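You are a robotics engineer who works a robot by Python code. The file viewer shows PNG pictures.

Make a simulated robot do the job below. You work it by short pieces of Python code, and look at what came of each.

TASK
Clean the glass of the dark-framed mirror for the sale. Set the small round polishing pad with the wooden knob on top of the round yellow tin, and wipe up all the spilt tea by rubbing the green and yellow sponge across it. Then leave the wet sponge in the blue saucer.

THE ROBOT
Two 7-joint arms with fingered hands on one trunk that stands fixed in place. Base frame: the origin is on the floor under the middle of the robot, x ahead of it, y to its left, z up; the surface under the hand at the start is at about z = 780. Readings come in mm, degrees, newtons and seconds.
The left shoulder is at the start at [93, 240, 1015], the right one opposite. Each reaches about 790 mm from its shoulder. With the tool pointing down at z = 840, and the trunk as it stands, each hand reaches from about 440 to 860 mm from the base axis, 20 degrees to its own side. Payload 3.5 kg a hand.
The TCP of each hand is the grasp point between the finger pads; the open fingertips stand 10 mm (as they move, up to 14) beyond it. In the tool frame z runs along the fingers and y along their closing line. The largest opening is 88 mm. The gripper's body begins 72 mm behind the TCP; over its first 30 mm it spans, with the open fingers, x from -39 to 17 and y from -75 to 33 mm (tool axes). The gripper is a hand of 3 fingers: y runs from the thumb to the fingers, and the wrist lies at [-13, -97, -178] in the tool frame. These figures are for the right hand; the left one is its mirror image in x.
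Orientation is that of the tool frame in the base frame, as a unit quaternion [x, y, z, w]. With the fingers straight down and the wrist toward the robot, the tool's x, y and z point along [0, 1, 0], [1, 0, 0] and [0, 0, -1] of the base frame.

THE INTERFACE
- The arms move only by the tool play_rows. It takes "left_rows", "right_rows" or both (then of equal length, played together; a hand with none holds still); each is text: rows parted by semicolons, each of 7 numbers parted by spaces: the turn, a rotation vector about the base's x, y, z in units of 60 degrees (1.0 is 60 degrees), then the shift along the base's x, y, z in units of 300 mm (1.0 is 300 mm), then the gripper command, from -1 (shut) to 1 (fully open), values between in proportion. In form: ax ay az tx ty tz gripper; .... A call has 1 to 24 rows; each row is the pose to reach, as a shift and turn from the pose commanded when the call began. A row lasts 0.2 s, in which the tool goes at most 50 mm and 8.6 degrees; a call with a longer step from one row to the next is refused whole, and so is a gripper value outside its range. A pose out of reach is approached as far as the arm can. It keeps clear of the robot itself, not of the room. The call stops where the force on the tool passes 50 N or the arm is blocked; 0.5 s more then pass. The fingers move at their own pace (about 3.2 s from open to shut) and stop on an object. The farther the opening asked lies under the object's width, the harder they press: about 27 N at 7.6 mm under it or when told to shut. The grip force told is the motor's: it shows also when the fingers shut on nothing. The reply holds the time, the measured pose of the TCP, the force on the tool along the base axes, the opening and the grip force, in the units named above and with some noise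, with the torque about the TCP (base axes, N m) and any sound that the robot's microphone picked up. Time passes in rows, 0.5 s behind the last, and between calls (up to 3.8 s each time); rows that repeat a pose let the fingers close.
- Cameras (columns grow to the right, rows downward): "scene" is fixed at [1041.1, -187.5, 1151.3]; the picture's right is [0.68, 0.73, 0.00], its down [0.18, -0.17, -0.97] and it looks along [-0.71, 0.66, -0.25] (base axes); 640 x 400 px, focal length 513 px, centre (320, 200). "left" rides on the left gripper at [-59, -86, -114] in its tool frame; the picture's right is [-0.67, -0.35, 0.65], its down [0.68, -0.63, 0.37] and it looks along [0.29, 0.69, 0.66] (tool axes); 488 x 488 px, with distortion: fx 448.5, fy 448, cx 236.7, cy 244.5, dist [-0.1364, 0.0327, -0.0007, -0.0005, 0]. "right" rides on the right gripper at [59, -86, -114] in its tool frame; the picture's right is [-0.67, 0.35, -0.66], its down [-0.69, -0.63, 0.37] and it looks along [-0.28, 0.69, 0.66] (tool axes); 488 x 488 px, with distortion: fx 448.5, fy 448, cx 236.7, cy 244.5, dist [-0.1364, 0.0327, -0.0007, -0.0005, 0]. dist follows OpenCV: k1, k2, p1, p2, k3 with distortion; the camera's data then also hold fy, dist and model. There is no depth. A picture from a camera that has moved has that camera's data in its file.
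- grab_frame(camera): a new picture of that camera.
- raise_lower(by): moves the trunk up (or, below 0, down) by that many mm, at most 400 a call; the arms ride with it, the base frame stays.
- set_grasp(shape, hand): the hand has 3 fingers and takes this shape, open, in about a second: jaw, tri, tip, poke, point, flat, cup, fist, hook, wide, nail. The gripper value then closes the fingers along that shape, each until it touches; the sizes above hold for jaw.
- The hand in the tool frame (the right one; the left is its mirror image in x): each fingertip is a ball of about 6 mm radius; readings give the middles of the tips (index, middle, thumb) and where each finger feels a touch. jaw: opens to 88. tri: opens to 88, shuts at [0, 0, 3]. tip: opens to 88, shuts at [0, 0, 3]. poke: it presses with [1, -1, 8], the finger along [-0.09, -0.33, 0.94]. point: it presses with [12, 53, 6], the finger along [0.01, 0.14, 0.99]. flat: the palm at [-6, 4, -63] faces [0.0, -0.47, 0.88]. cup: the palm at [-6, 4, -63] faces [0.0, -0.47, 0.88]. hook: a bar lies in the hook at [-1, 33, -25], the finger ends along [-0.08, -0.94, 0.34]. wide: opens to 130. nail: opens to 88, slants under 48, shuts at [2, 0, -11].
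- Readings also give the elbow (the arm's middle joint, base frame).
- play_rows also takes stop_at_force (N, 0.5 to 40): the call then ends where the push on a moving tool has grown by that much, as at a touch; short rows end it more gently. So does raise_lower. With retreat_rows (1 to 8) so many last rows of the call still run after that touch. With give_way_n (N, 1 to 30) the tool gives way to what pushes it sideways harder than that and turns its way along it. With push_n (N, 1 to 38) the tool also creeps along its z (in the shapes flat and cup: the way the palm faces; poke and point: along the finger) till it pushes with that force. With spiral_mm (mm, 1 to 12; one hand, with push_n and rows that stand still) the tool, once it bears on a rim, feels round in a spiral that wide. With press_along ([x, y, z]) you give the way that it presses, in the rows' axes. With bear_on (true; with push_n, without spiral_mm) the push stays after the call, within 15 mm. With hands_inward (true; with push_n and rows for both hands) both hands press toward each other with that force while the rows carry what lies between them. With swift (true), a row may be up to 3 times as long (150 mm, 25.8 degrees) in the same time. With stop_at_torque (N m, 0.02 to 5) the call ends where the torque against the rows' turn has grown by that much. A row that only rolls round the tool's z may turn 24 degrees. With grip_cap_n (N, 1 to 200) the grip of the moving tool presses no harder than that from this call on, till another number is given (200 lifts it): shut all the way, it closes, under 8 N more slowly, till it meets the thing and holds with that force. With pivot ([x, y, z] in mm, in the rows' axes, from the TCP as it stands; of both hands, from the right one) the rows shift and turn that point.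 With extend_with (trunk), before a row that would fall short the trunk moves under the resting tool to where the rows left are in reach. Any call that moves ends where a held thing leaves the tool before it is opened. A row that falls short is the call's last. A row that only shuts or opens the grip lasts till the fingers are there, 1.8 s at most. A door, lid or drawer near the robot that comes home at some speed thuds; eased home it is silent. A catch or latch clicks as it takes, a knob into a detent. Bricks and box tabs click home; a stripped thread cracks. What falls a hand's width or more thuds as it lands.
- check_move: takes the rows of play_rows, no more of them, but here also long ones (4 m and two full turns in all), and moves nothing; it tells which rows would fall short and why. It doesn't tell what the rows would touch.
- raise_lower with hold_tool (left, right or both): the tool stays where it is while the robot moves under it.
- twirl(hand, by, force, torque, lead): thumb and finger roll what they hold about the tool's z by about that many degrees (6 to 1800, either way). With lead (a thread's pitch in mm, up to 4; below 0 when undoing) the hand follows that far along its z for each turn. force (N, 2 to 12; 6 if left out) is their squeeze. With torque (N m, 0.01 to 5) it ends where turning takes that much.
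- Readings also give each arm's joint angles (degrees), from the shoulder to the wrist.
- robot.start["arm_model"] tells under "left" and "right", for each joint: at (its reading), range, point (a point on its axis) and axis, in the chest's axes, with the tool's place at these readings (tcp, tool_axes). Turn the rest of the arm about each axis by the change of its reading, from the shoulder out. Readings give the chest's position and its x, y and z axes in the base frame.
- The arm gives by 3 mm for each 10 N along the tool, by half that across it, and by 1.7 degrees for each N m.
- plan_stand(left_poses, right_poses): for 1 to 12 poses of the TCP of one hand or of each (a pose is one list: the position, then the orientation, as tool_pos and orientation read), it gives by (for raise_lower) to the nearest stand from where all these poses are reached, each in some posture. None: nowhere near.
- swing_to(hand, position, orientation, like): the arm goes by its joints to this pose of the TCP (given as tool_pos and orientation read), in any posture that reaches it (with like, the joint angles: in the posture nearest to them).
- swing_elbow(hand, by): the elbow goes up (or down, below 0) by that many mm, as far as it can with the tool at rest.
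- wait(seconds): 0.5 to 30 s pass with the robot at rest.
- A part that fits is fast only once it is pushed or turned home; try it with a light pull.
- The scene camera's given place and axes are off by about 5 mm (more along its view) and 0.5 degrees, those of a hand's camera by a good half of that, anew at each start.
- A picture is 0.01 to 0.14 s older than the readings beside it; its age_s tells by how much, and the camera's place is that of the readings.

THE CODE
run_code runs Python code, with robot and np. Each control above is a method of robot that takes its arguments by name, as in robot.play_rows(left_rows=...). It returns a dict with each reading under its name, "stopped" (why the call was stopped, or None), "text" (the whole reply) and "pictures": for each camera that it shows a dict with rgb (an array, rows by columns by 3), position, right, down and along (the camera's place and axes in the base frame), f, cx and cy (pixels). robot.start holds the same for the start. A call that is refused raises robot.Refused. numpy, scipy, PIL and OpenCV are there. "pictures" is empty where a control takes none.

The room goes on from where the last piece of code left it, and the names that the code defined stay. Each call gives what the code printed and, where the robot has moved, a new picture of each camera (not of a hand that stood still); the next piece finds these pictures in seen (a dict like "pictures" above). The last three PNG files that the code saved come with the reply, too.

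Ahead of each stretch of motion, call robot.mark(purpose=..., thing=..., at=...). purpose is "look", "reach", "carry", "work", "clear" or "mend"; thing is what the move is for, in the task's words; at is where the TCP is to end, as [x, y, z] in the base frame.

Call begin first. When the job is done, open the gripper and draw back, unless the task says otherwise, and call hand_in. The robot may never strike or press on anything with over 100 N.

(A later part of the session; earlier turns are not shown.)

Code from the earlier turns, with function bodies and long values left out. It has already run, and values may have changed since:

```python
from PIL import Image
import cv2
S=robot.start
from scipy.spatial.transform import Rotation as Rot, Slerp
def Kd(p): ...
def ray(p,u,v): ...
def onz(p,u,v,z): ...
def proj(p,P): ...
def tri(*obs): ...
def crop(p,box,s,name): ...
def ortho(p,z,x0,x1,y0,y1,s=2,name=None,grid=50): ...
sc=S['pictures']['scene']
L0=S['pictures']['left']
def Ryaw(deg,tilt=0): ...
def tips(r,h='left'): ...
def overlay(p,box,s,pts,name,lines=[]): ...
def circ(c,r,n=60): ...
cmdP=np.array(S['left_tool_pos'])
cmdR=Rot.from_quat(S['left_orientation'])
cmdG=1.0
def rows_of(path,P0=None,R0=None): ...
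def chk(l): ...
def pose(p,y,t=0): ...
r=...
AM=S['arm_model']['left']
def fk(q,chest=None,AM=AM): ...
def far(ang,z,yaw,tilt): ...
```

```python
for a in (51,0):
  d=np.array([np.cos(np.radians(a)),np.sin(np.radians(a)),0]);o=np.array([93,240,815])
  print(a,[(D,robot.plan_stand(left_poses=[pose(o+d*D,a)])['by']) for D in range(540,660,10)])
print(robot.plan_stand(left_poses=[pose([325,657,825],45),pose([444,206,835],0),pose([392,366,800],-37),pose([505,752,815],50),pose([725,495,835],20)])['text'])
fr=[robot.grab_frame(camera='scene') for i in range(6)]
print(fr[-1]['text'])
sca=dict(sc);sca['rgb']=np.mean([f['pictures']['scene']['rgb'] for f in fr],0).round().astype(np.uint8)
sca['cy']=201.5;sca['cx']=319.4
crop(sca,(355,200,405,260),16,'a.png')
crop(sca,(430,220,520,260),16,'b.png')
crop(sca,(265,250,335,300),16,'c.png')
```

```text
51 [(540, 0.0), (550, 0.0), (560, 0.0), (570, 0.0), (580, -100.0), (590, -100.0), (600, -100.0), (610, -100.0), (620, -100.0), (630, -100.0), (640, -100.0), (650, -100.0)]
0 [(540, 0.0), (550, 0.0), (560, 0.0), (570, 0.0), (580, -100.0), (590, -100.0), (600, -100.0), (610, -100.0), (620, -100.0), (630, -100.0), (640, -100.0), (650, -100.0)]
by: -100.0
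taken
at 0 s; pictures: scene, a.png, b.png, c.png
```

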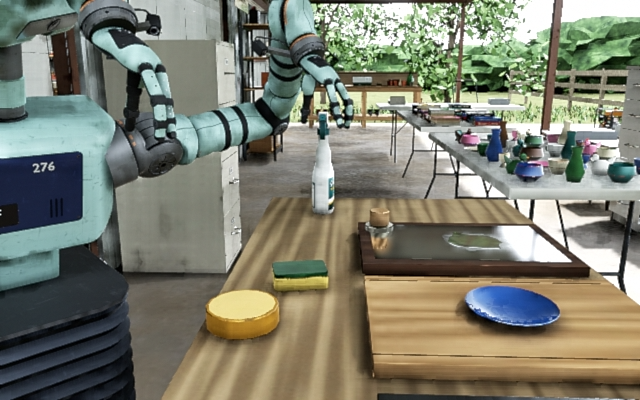

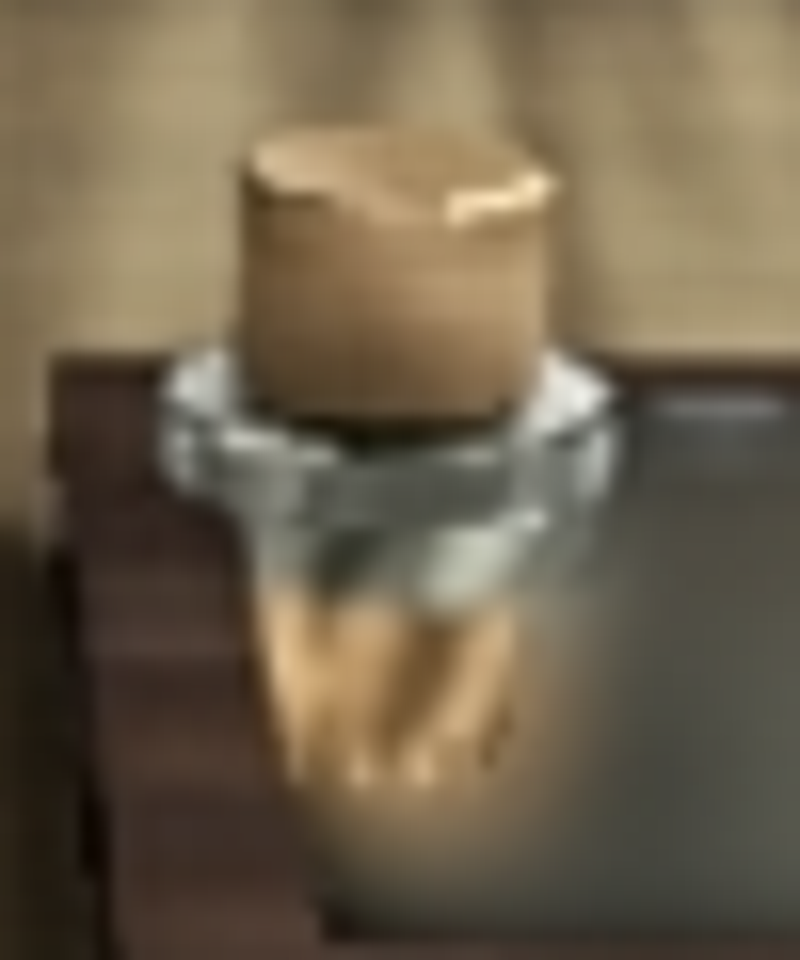

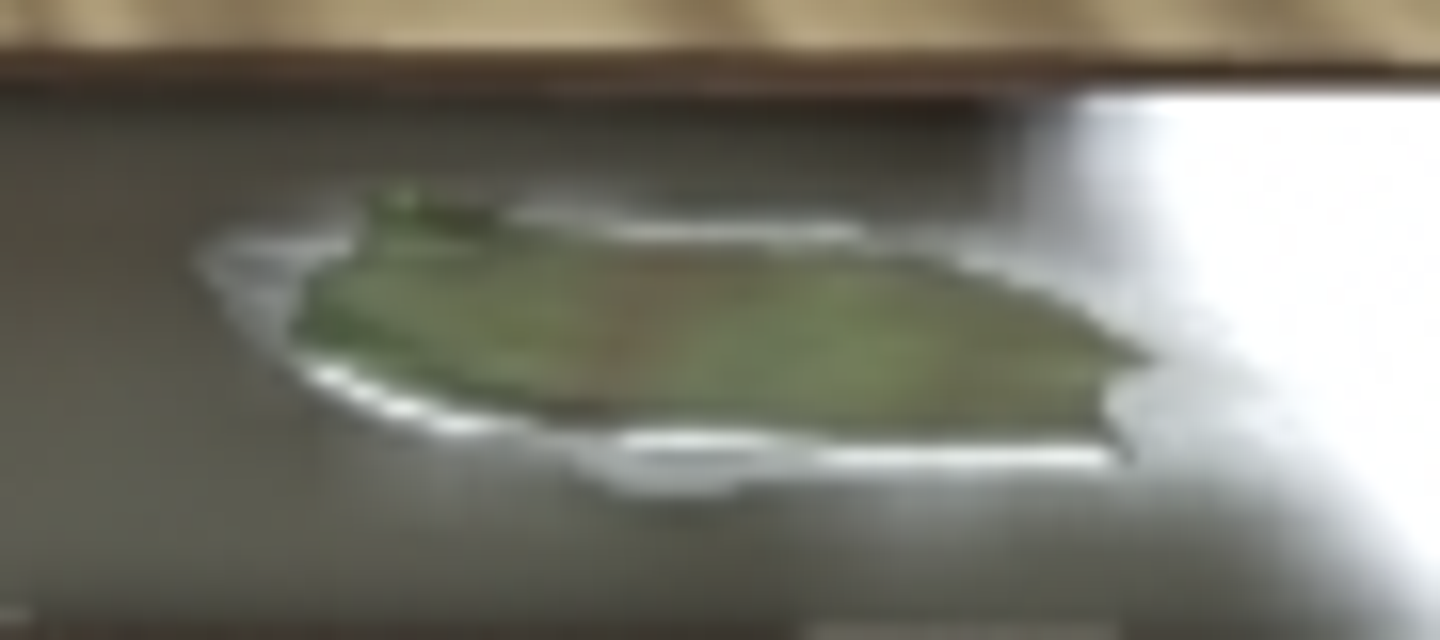

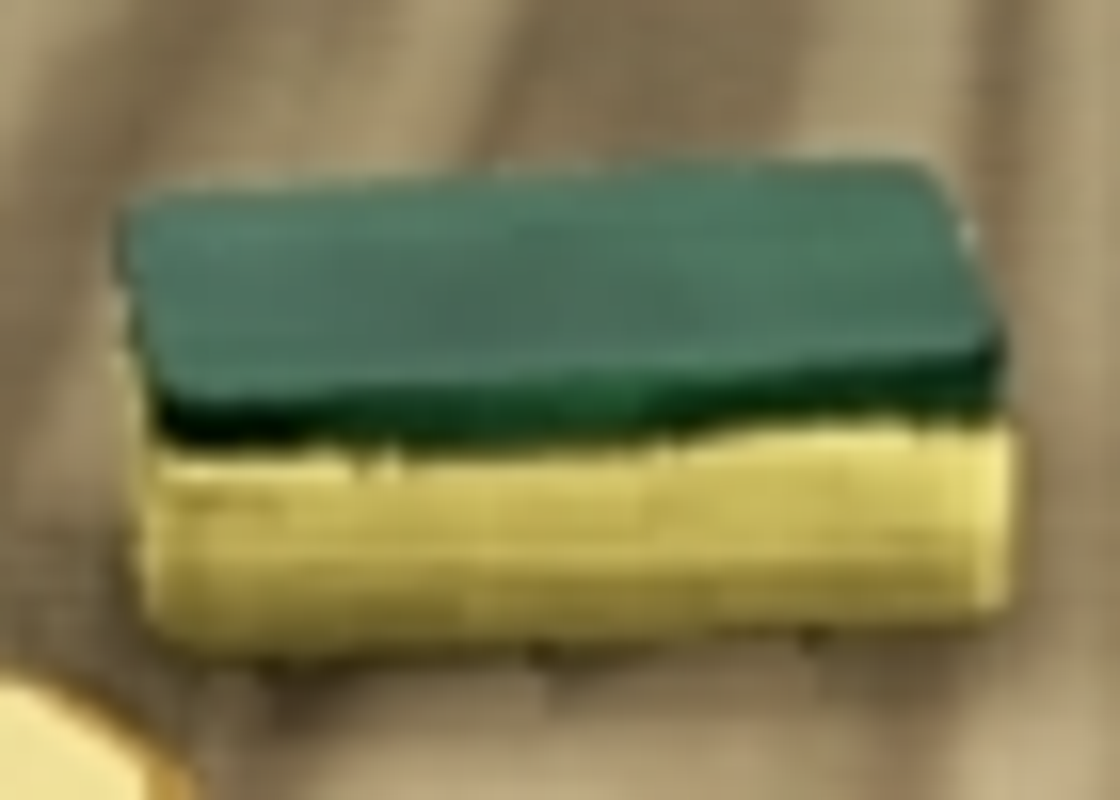

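```python
from scipy.optimize import least_squares
lo,hi=np.array(AM['range']).T
def ik(P,R,q0,chest=None,w=0.02):
    q0=np.clip(np.array(q0,float),lo+.1,hi-.1)
    def f(q):
        p,M,_=fk(q,chest)
        return np.r_[p-P,(Rot.from_matrix(M)*R.inv()).as_rotvec()*3000,(q-q0)*w]
    s=least_squares(f,q0,bounds=(lo,hi));return s.x,np.linalg.norm(s.fun[:3])
def simulate(wps,q,chest=None):
    p,M,_=fk(q,chest);R=Rot.from_matrix(M)
    for P,y in wps:
        P=np.array(P,float);R1=Ryaw(*y) if isinstance(y,tuple) else Ryaw(y)
        sl=Slerp([0,1],Rot.concatenate([R,R1]))
        for t in np.linspace(0,1,8)[1:]:
            q,e=ik(p+(P-p)*t,sl(t),q,chest)
        p,R=P,R1
        print(P,y,'q',q,'err %.1f'%e,'elbow',fk(q,chest)[2][3])
    return q
d=np.array([np.cos(np.radians(51)),np.sin(np.radians(51)),0]);o=np.array([93,240,815])
simulate([([325,657,920],45),([325,657,825],45),([444,206,900],-20),([444,206,835],-20),([392,366,800],-37),(o+d*600,51),(o+d*660,51),(o+d*700,51),(o+d*850,51)],AM['at']);
for n,u,v,z in [('tin top',242,305.5,808),('sponge top',299.5,267,808),('pad bottom',379,228.3,800),('bottle',323,211,780),('bottle top',323,112,1000),('saucer',512,305,815),('spill',473,240,800)]:
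    print(n,onz(sca,u,v,z))
```

```text
[325. 657. 920.] 45 q [ -18.9   65.7   69.5  106.5   97.6 -113.    64.5] err 0.0 elbow [ 19.3 523.9 939.6]
[325. 657. 825.] 45 q [ -13.5   53.5   58.7  109.    82.2 -102.9   56.3] err 0.0 elbow [ 10.7 496.3 875.4]
[444. 206. 900.] -20 q [-11.1 128.5  35.8 137.   92.8 -48.4  74.1] err 0.0 elbow [ 200.3  467.6 1183. ]
[444. 206. 835.] -20 q [-27.  133.2  37.  137.8  67.  -42.3  90.6] err 0.0 elbow [ 234.2  455.2 1173.3]
[392. 366. 800.] -37 q [-31.1  84.7  38.  129.1 107.3 -53.5   1.3] err 0.0 elbow [  58.3  540.5 1018.7]
[470.6 706.3 815. ] 51 q [ -4.8  98.8   7.2  75.3  90.3 -57.8  64.1] err 0.0 elbow [ 136.5  538.3 1048.7]
[508.4 752.9 815. ] 51 q [ 33.7  85.4  -9.   52.   85.  -68.2  47. ] err 0.0 elbow [196.6 529.  988.7]
[533.5 784.  815. ] 51 q [ 66.8  74.9 -16.8  15.2  75.2 -64.1  21.4] err 0.1 elbow [288.7 488.  999.2]
[627.9 900.6 815. ] 51 q [ 80.   77.3 -90.4  11.2 135.8 -55.6  17.3] err 148.5 elbow [ 300.8  480.4 1008.6]
tin top [440.5 210.1 808. ]
sponge top [380.7 375.7 808. ]
pad bottom [307.6 679.  800. ]
bottle [ 58.1 737.  780. ]
bottle top [-381.6 1149.6 1000. ]
saucer [723. 496. 815.]
spill [499.5 762.4 800. ]
at 0 s; pictures: none, as the robot has not moved
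```

```python
from scipy.interpolate import CubicSpline, PchipInterpolator
last=S
def brief(r):
    print('t',r['clock'],'stopped',r['stopped'],'\n pos',r['left_tool_pos'],'F',r['left_contact_force'],'T',r['left_torque'],'gap',r['left_finger_gap'],'grip',r['left_gripper_force'],'\n q',r['left_joint angles'],'elbow',r['left_elbow'],'chest',r['chest position'])
    for k in r:
        if k not in S and k!='pictures': print('  ',k,':',r[k])
def play(path,**kw):
    global cmdP,cmdR,cmdG,last
    r=robot.play_rows(left_rows=rows_of(path),**kw);last=r
    cmdP,cmdR,cmdG=np.array(path[-1][0],float),path[-1][1],path[-1][2]
    if r['stopped'] or 'push_n' in kw:
        cmdP=np.array(r['left_tool_pos'],float)
        if r['stopped'] and (Rot.from_quat(r['left_orientation'])*cmdR.inv()).magnitude()>0.03: cmdR=Rot.from_quat(r['left_orientation'])
    brief(r);return r
def smooth(pts,R1=None,g1=None,step=38,rstep=7.0,rad=40,rspan=(0,1),n=None):
    """rounded polyline from cmdP through pts, eased"""
    P=[cmdP]+[np.array(p,float) for p in pts];R1=cmdR if R1 is None else R1;g1=cmdG if g1 is None else g1
    D=[P[0]]
    for i in range(1,len(P)-1):
        a,b,c=P[i-1],P[i],P[i+1];la,lc=np.linalg.norm(a-b),np.linalg.norm(c-b)
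        A=b+(a-b)/la*min(rad,la*(0.6 if i==1 else 0.5));C=b+(c-b)/lc*min(rad,lc*(0.6 if i==len(P)-2 else 0.5))
        for t in np.linspace(0,1,12): D.append((1-t)**2*A+2*t*(1-t)*b+t*t*C)
    D.append(P[-1]);D=np.array(D);s=np.r_[0,np.cumsum(np.linalg.norm(np.diff(D,axis=0),axis=1))]
    ang=np.degrees((R1*cmdR.inv()).magnitude())/(rspan[1]-rspan[0])
    if n is None: n=int(max(2,np.ceil(max(s[-1]/step,ang/rstep)*1.33)))
    tt=np.linspace(0,1,401);v=np.minimum(1,np.minimum(tt,1-tt)/0.25);e=np.cumsum(v);e/=e[-1]
    sl=Slerp([0,1],Rot.concatenate([cmdR,R1]));out=[]
    for k in range(1,n+1):
        u=np.interp(k/n,tt,e)
        out.append((np.array([np.interp(u*s[-1],s,D[:,j]) for j in range(3)]),sl(float(np.clip((u-rspan[0])/(rspan[1]-rspan[0]),0,1))),g1))
    return out
robot.mark(purpose='reach',thing='polishing pad with the wooden knob',at=[312,672,915])
r=play(smooth([[312,672,915]],Ryaw(45),0.7))
```

```text
t 2.8 stopped None 
 pos [312.2, 671.8, 914.0] F [-0.8, -0.7, 1.0] T [0.0, 0.0, 0.0] gap 73.1 grip 0.0 
 q [-18.2, 63.4, 71.7, 105.2, 97.5, -114.2, 60.7] elbow [13.4, 519.0, 930.2] chest [64.7, 2.4, 1021.3]
   left joints allow a turn about the tool's z of : [90.0, -80.0]
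at 3 s; pictures: scene, left
```

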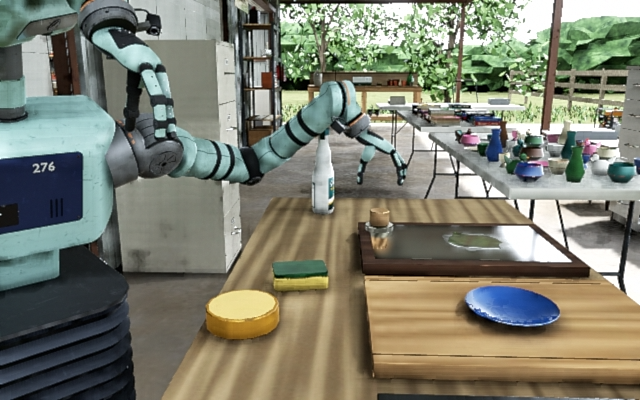

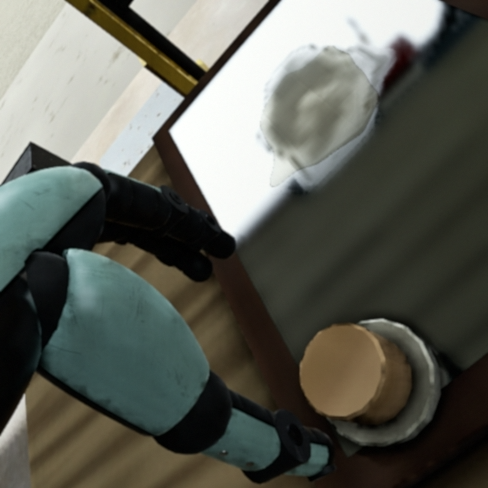

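```python
L1=dict(seen['left'])
fr=[robot.grab_frame(camera='left') for i in range(5)]
L1['rgb']=np.mean([f['pictures']['left']['rgb'] for f in fr],0).round().astype(np.uint8)
print('knob top',tri((sca,379.3,210.2),(L1,341,371)))
print('knob top raw',tri((sc,379.3,210.2),(L1,341,371)))
print('glass far-left corner',tri((sca,529,225.3),(L1,169,130)))
print('frame far-left corner',tri((sca,533,223.5),(L1,153,136)))
print('board corner near-left top',tri((sca,365,276),(L0,386.5,326)))
print('mirror corner top',tri((sca,362.7,263),(L0,376,394)))
print('glass corner top',tri((sca,375,258),(L0,344,415)))
crop(L1,(260,280,468,488),5,'a.png')
crop(L1,(230,10,430,210),5,'b.png')
ortho(L1,800,380,640,630,890,4,'c.png',grid=20)
```

```text
knob top (array([307.9, 677.2, 843.3]), [0.4, 0.4])
knob top raw (array([307.3, 677.8, 840.1]), [0.9, 0.9])
glass far-left corner (array([532.1, 952.8, 801.4]), [0.9, 0.9])
frame far-left corner (array([530. , 979.2, 801.4]), [2.5, 2.5])
board corner near-left top (array([474.3, 448.3, 798.8]), [0.3, 0.3])
mirror corner top (array([430.5, 490.9, 799.9]), [0.9, 0.9])
glass corner top (array([431.9, 525.3, 802. ]), [1.7, 1.7])
at 3 s; pictures: a.png, b.png, c.png
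```

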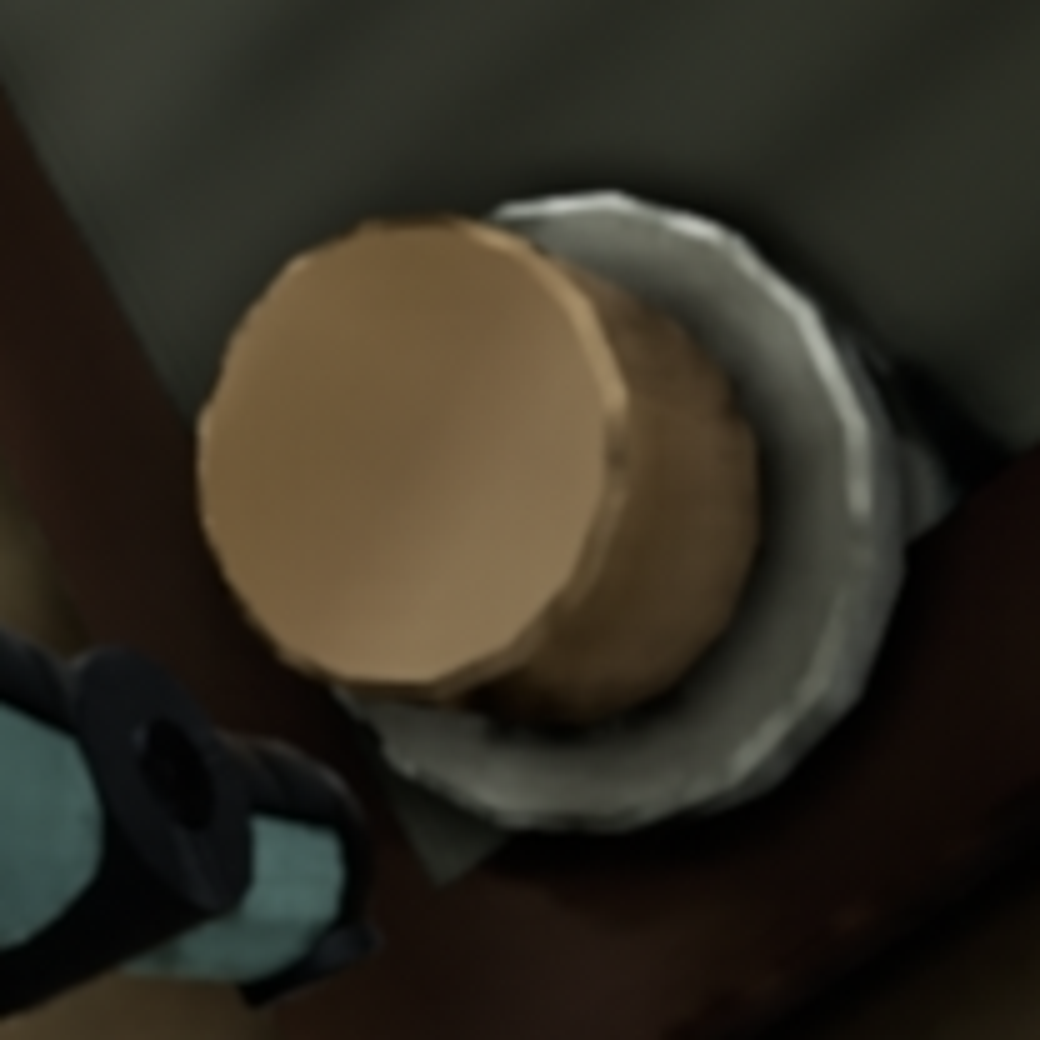

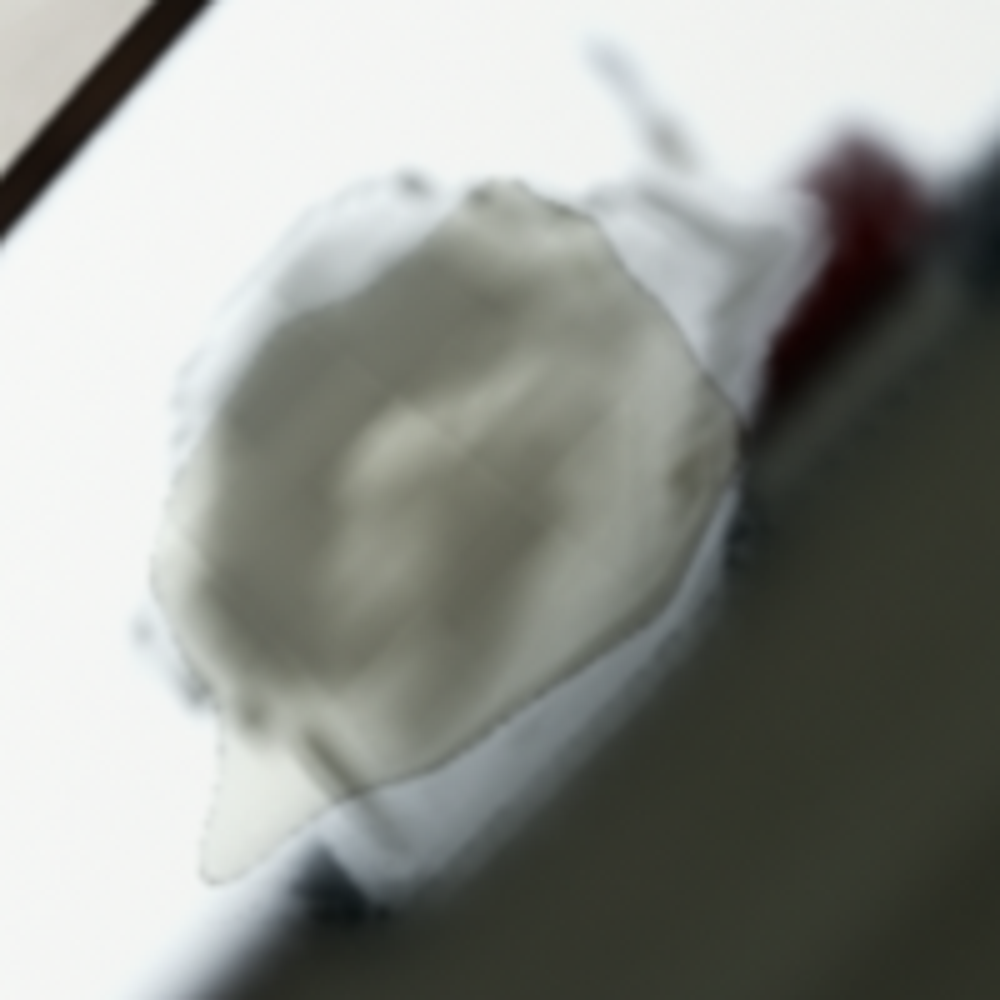

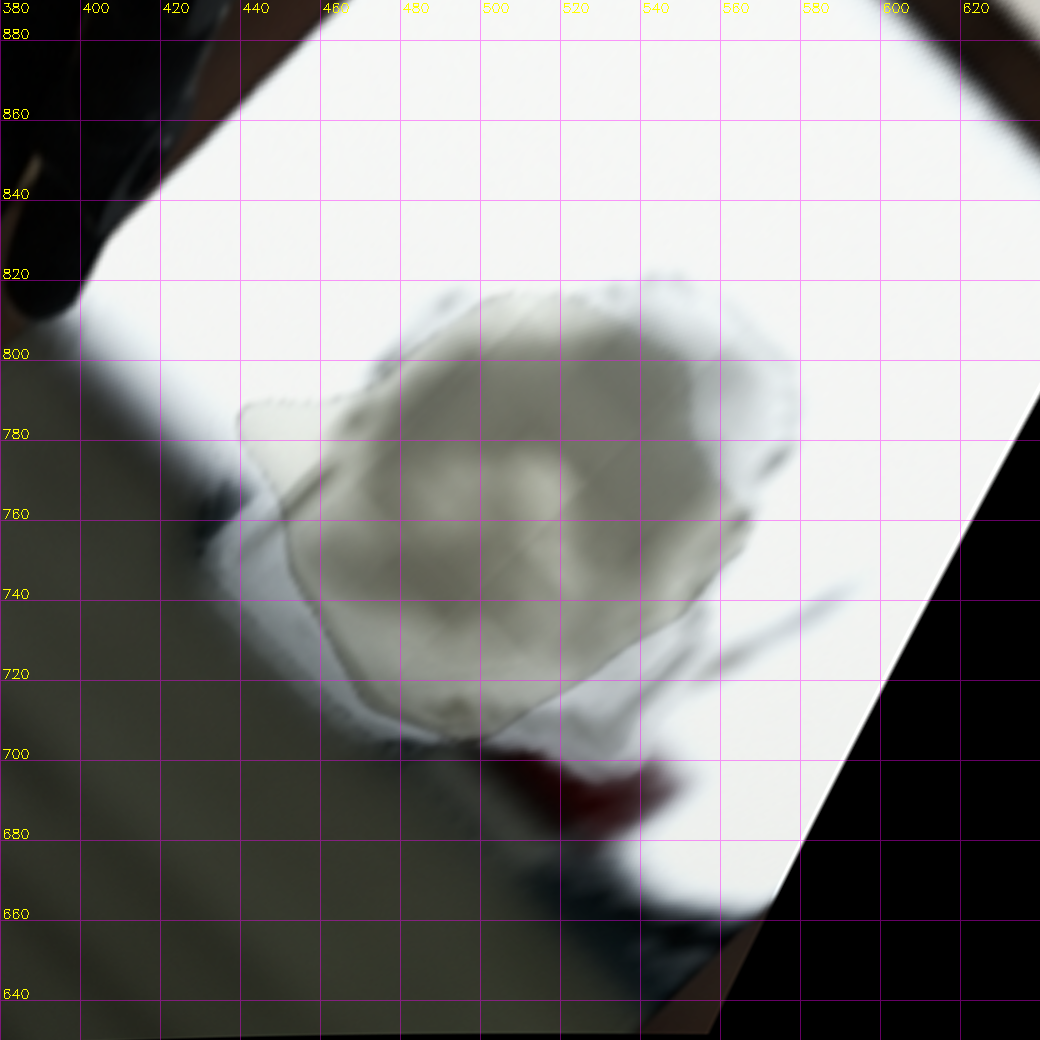

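```python
overlay(L1,(150,200,460,488),4,tips(last),'a.png',[circ([308,677.3,843],20.5),circ([308,677.3,811],20.5),circ([308,677.3,811],31.5)])
overlay(sca,(340,150,420,250),10,tips(last),'b.png',[circ([308,677.3,843],20.5),circ([308,677.3,800],31.5)])
overlay(sca,(195,250,340,345),10,[],'c.png',[circ([441,209,808],51),circ([441,209,780],51)])
```

```text
at 3 s; pictures: a.png, b.png, c.png
```

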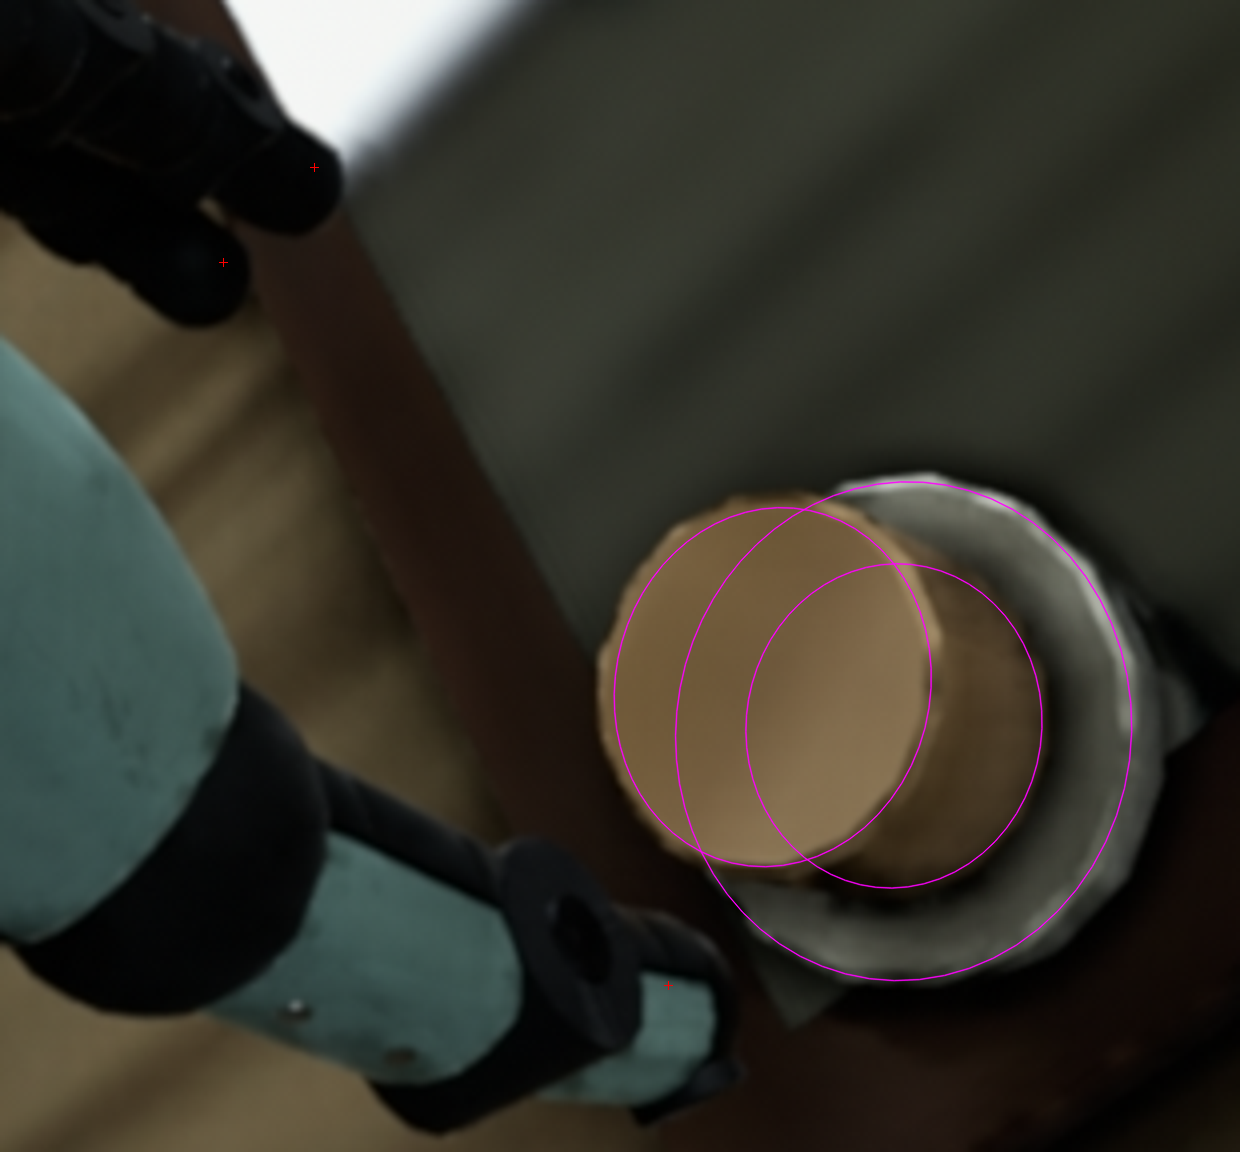

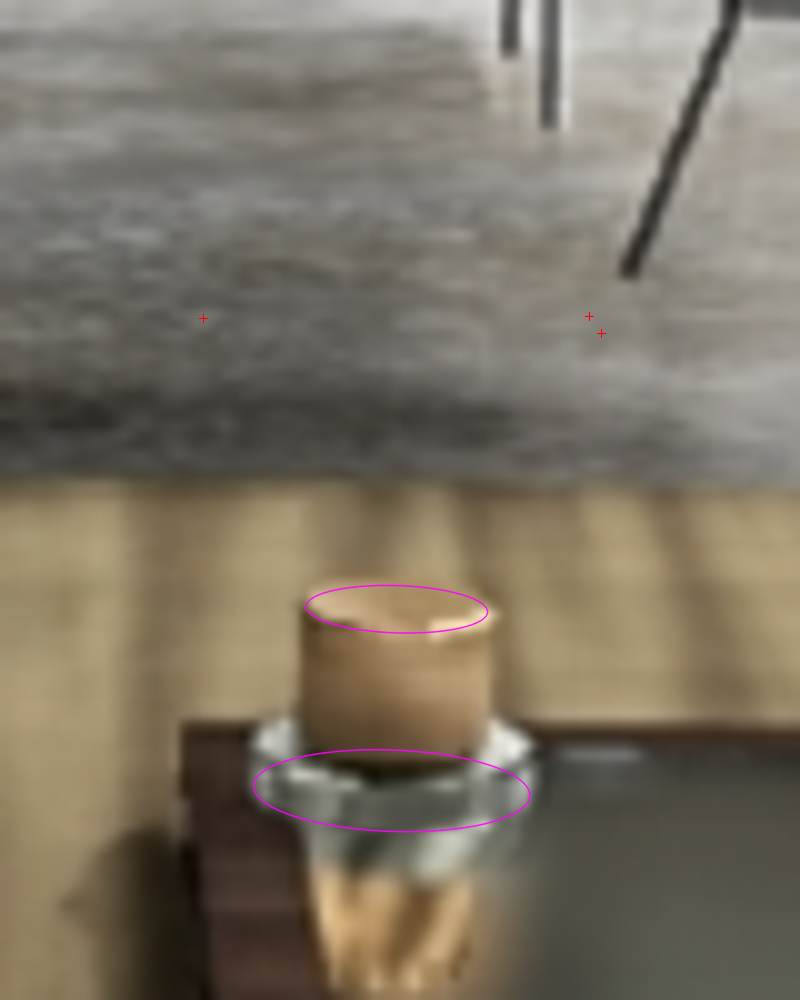

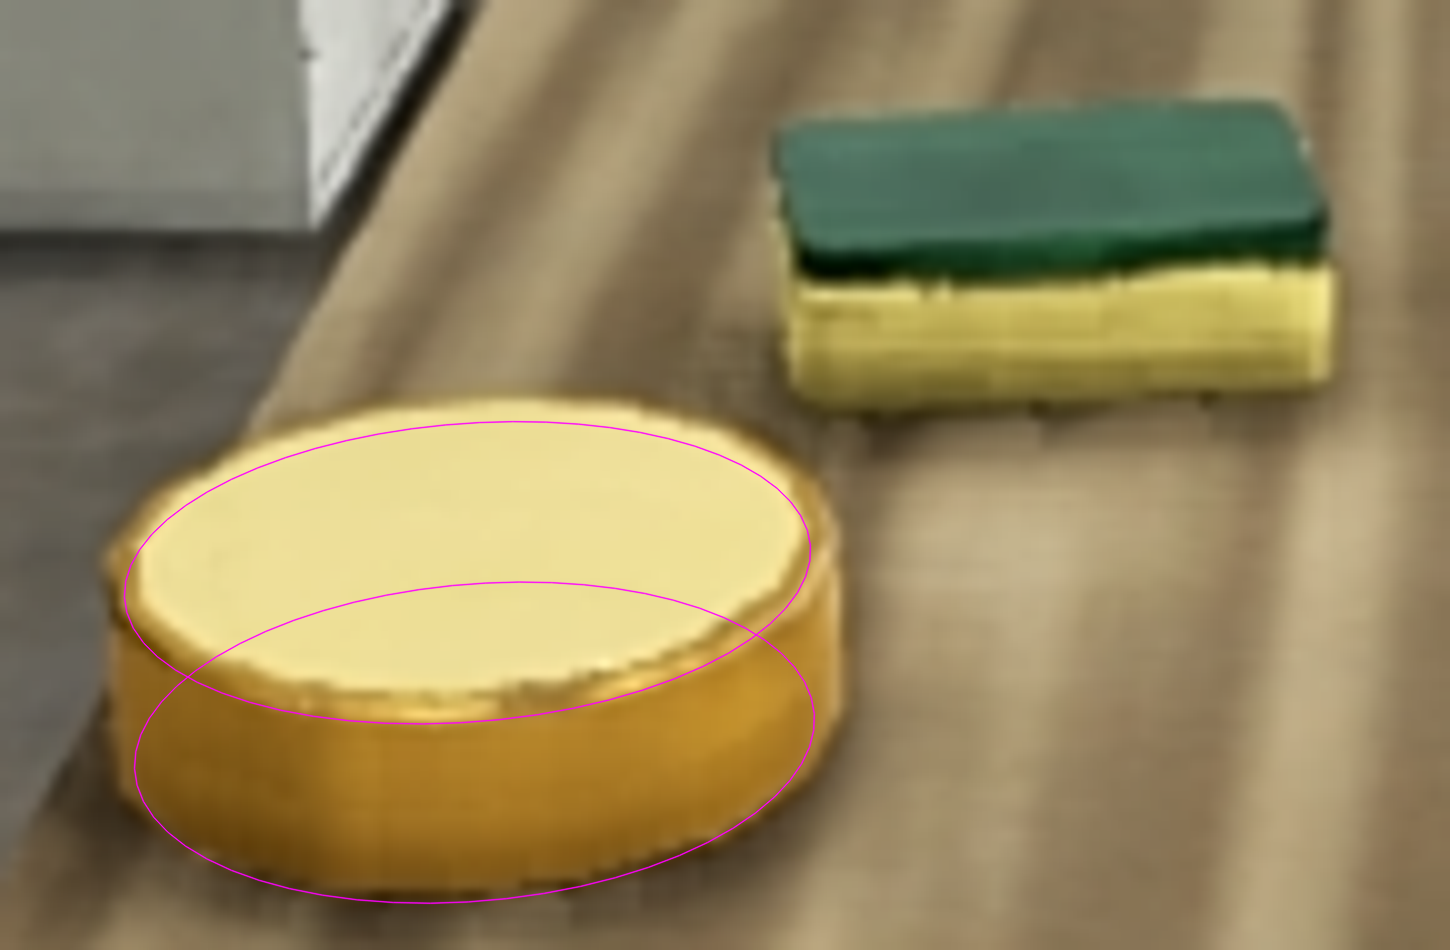

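```python
robot.mark(purpose='reach',thing='polishing pad with the wooden knob',at=[310,675.3,828])
path=smooth([[310,675.3,870],[310,675.3,828]],g1=0.5,step=25,rad=15)
path+=[(path[-1][0],path[-1][1],-1)]
r=play(path,grip_cap_n=14)
print(r['left_fingertips'])
```

```text
t 7.0 stopped None 
 pos [310.2, 674.3, 831.3] F [0.1, -0.4, -1.2] T [0.03, -0.01, 0.02] gap 32.0 grip 10.1 
 q [-12.8, 51.9, 62.9, 107.2, 83.7, -105.6, 52.1] elbow [9.4, 491.6, 872.5] chest [65.4, -0.1, 1023.5]
   left_touch : [[-4.4, 17.9, 2.4], [7.6, 16.9, 3.7], [0.0, -18.5, 0.7]]
   left joints allow a turn about the tool's z of : [110.0, -80.0]
[[-6.2, 21.9, 2.8], [8.6, 20.8, 3.0], [0.4, -22.9, 1.7]]
at 7 s; pictures: scene, left
```

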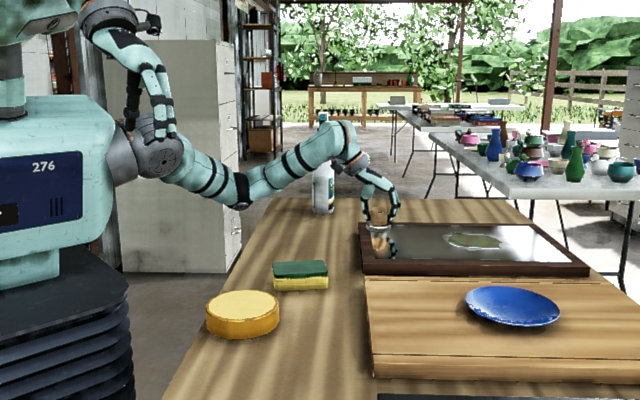

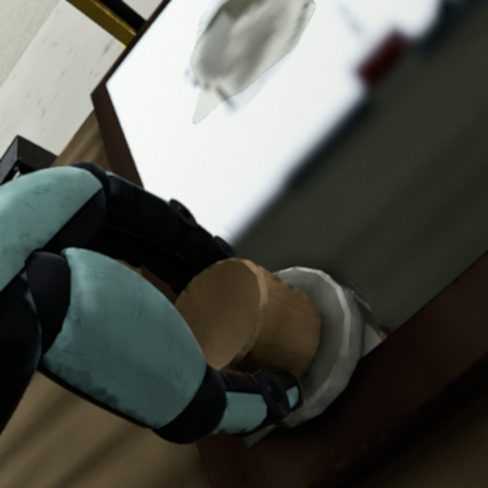

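```python
L2=dict(seen['left'])
print(last['text'])
def fixs(p):
    p=dict(p);p['cy']=201.5;p['cx']=319.4;return p
overlay(L2,(150,200,460,488),4,tips(last),'a.png',[circ([308,677.3,843],21.5),circ([308,677.3,811],21.5),circ([308,677.3,811],32)])
overlay(fixs(seen['scene']),(340,170,420,270),10,tips(last),'b.png')
ortho(L2,800,380,640,630,890,4,'c.png',grid=20)
path=smooth([[310,675.3,895],[439,212,895],[439,212,868]],Ryaw(-20),rspan=(0.08,0.92),rad=45)
print(len(path));print(robot.check_move(left_rows=rows_of(path))['text'])
```

```text
clock: 7.0
left_tool_pos: [310.2, 674.3, 831.3]
left_orientation: [0.383, 0.924, 0.0, -0.003]
left_contact_force: [0.1, -0.4, -1.2]
left_torque: [0.03, -0.01, 0.02]
left_finger_gap: 32.0
left_gripper_force: 10.1
left_shape: jaw
left_fingertips: [[-6.2, 21.9, 2.8], [8.6, 20.8, 3.0], [0.4, -22.9, 1.7]]
left_touch: [[-4.4, 17.9, 2.4], [7.6, 16.9, 3.7], [0.0, -18.5, 0.7]]
left_joint angles: [-12.8, 51.9, 62.9, 107.2, 83.7, -105.6, 52.1]
left_elbow: [9.4, 491.6, 872.5]
right_tool_pos: [460.9, 76.1, 1084.7]
right_orientation: [0.707, 0.707, -0.001, 0.0]
right_contact_force: [-0.5, -0.3, -0.3]
right_torque: [0.01, 0.01, -0.04]
right_finger_gap: 87.6
right_gripper_force: 0.1
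right_shape: jaw
right_fingertips: [[4.8, 49.4, 2.4], [-8.7, 50.4, 3.4], [-1.0, -49.4, 0.7]]
right_joint angles: [154.8, 37.1, -89.3, 95.4, -109.8, 100.3, -121.2]
right_elbow: [323.7, -222.5, 1269.8]
left joints allow a turn about the tool's z of: [110.0, -80.0]
trunk travel left (down, up): [-111.0, 343.0]
chest position: [65.4, -0.1, 1023.5]
chest axes: [[0.952, -0.0007, -0.306], [0.0, 1.0, -0.0021], [0.306, 0.002, 0.952]]
20
every row is in reach
left fingertips at the last pose, as now bent (base frame): [[457.0, 199.0, 867.0], [460.0, 212.0, 867.0], [416.0, 219.0, 868.0]]
at 7 s; pictures: scene, a.png, b.png, c.png
```

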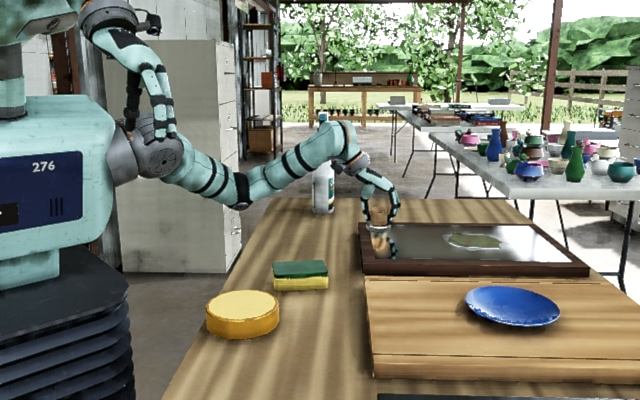

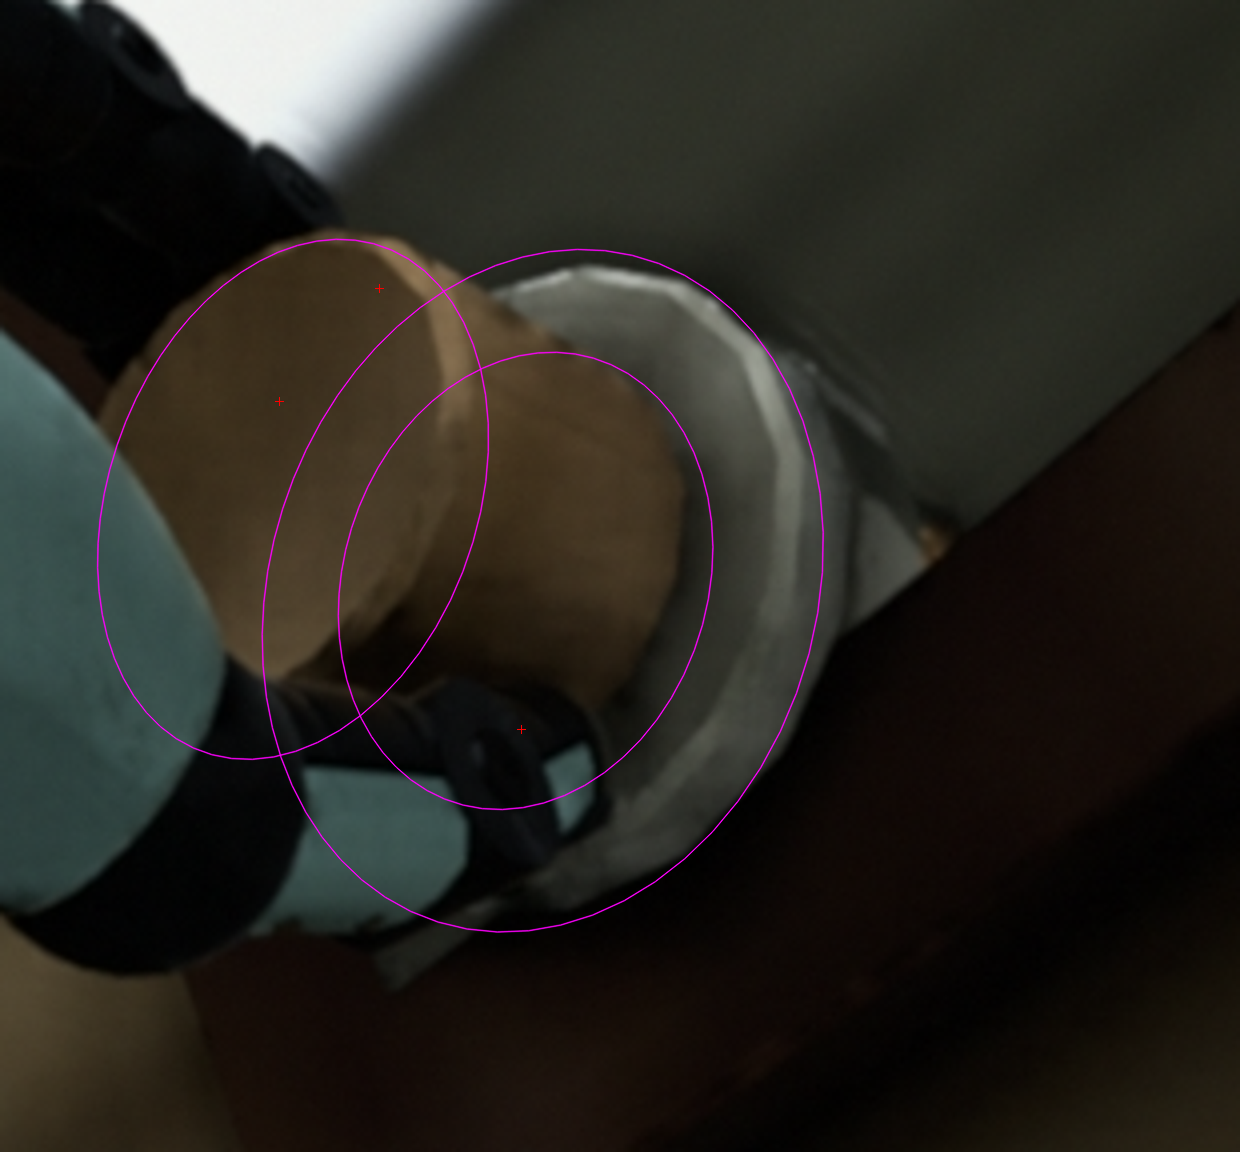

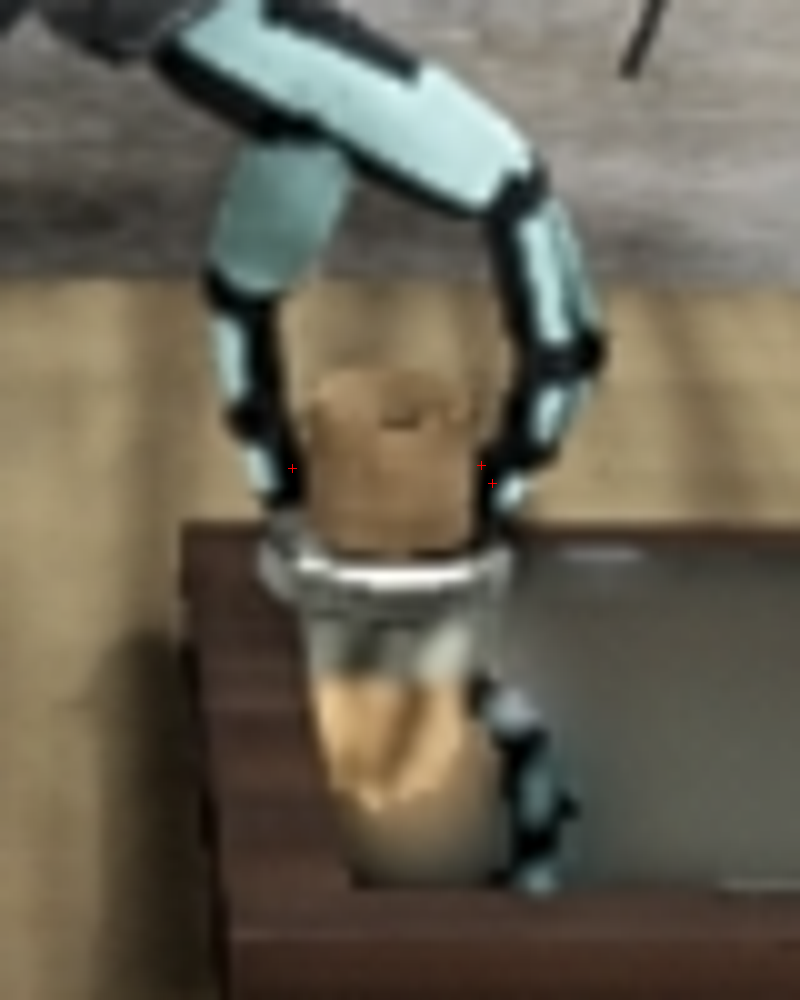

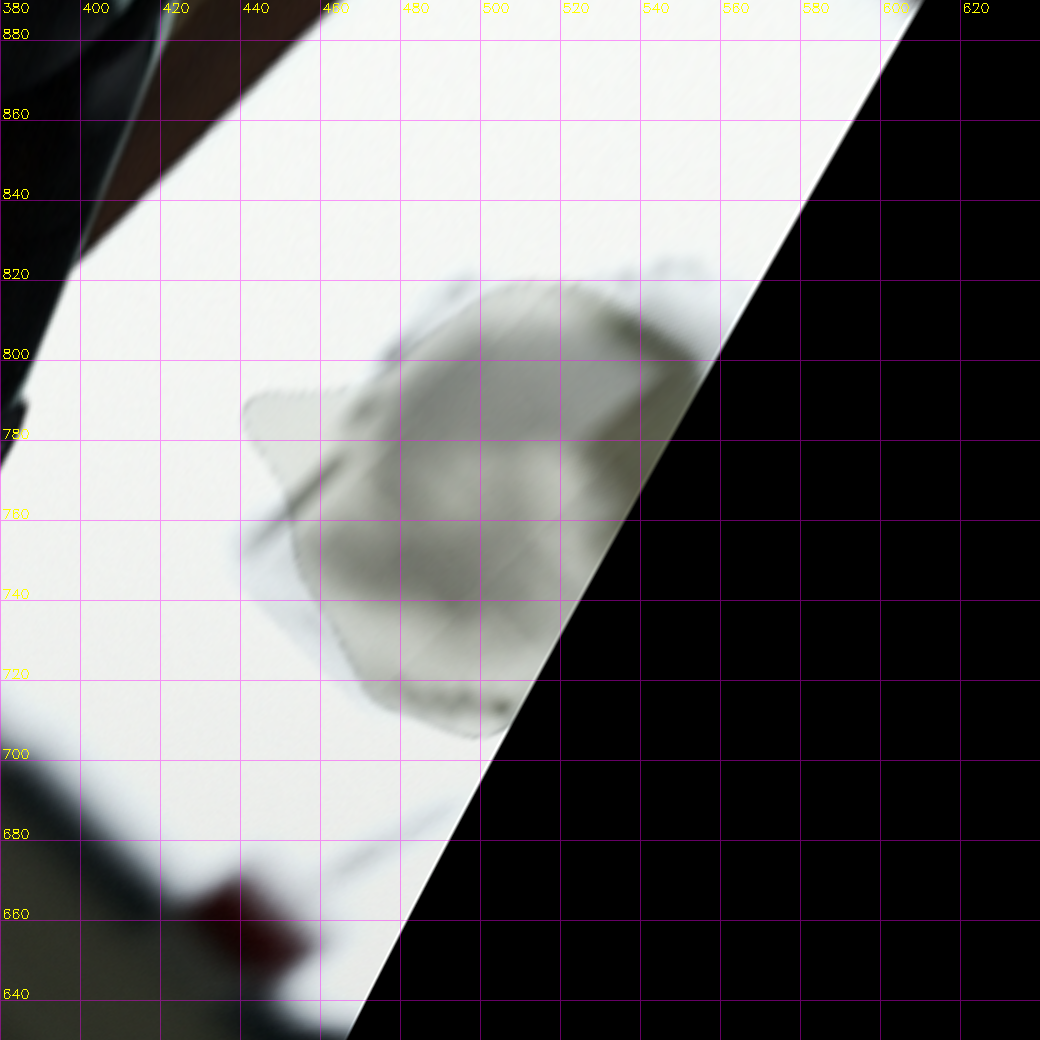

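```python
robot.mark(purpose='carry',thing='polishing pad onto the round yellow tin',at=[439,212,838])
path=smooth([[310,675.3,895],[439,212,895],[439,212,858]],Ryaw(-20),rspan=(0.08,0.92),rad=45)
r=play(path);print(r['right_tool_pos'],r['left_orientation'])
```

```text
t 11.5 stopped None 
 pos [437.9, 211.0, 860.2] F [0.1, 0.4, -0.4] T [0.0, -0.01, 0.0] gap 29.4 grip 9.7 
 q [-9.6, 134.0, 24.6, 140.6, 74.7, -38.9, 85.7] elbow [205.7, 453.4, 1200.5] chest [65.7, 2.2, 1022.2]
   left_touch : [[-4.0, 17.2, 3.0], [7.9, 15.4, 2.7], [-1.1, -18.1, 1.8]]
   left joints allow a turn about the tool's z of : [10.0, -60.0]
[460.9, 75.9, 1084.7] [0.82, 0.573, 0.0, 0.0]
at 11 s; pictures: scene, left
```

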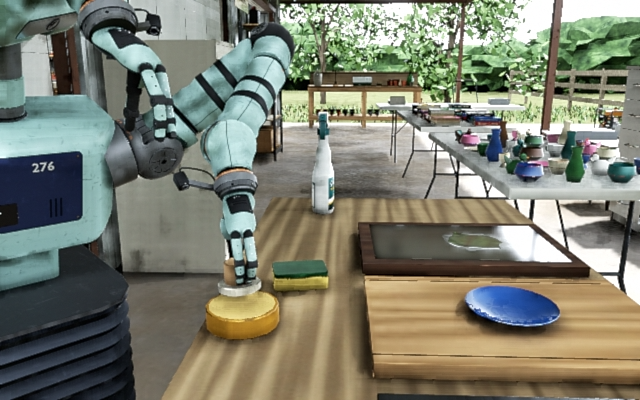

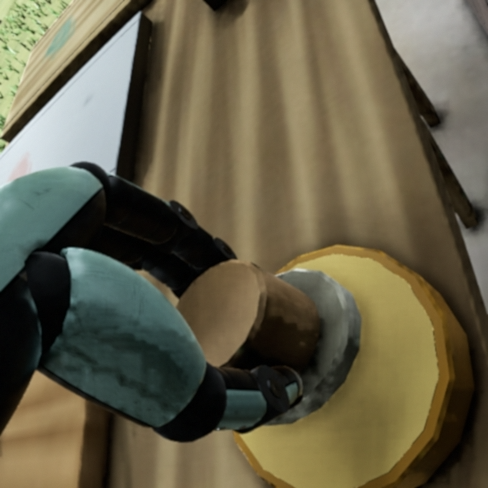

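```python
L3=dict(seen['left'])
def fitcirc(P):
    A=np.c_[2*P[:,:2],np.ones(len(P))];s=np.linalg.lstsq(A,(P[:,:2]**2).sum(1),rcond=None)[0];return s[:2],np.sqrt(s[2]+s[0]**2+s[1]**2)
px=[(295,266),(335,253),(380,263),(415,295),(437,345),(436,395),(412,445),(380,478),(242,436),(258,462),(285,484)]
for z in (802,806,810,814):
    print(z,fitcirc(np.array([onz(L3,u,v,z) for u,v in px])),onz(sca,241.5,303.5,z))
overlay(L3,(200,200,488,488),4,[],'a.png',[circ([439,212,808],49.5)])
```

```text
802 (array([444.6, 217.5]), np.float64(52.308487184064)) [423.7 220.4 802. ]
806 (array([442.1, 216.7]), np.float64(51.08917512848858)) [430.7 215.8 806. ]
810 (array([439.6, 215.9]), np.float64(49.86986307291624)) [437.8 211.1 810. ]
814 (array([437.1, 215.2]), np.float64(48.65055101734376)) [444.9 206.4 814. ]
at 11 s; pictures: a.png
```

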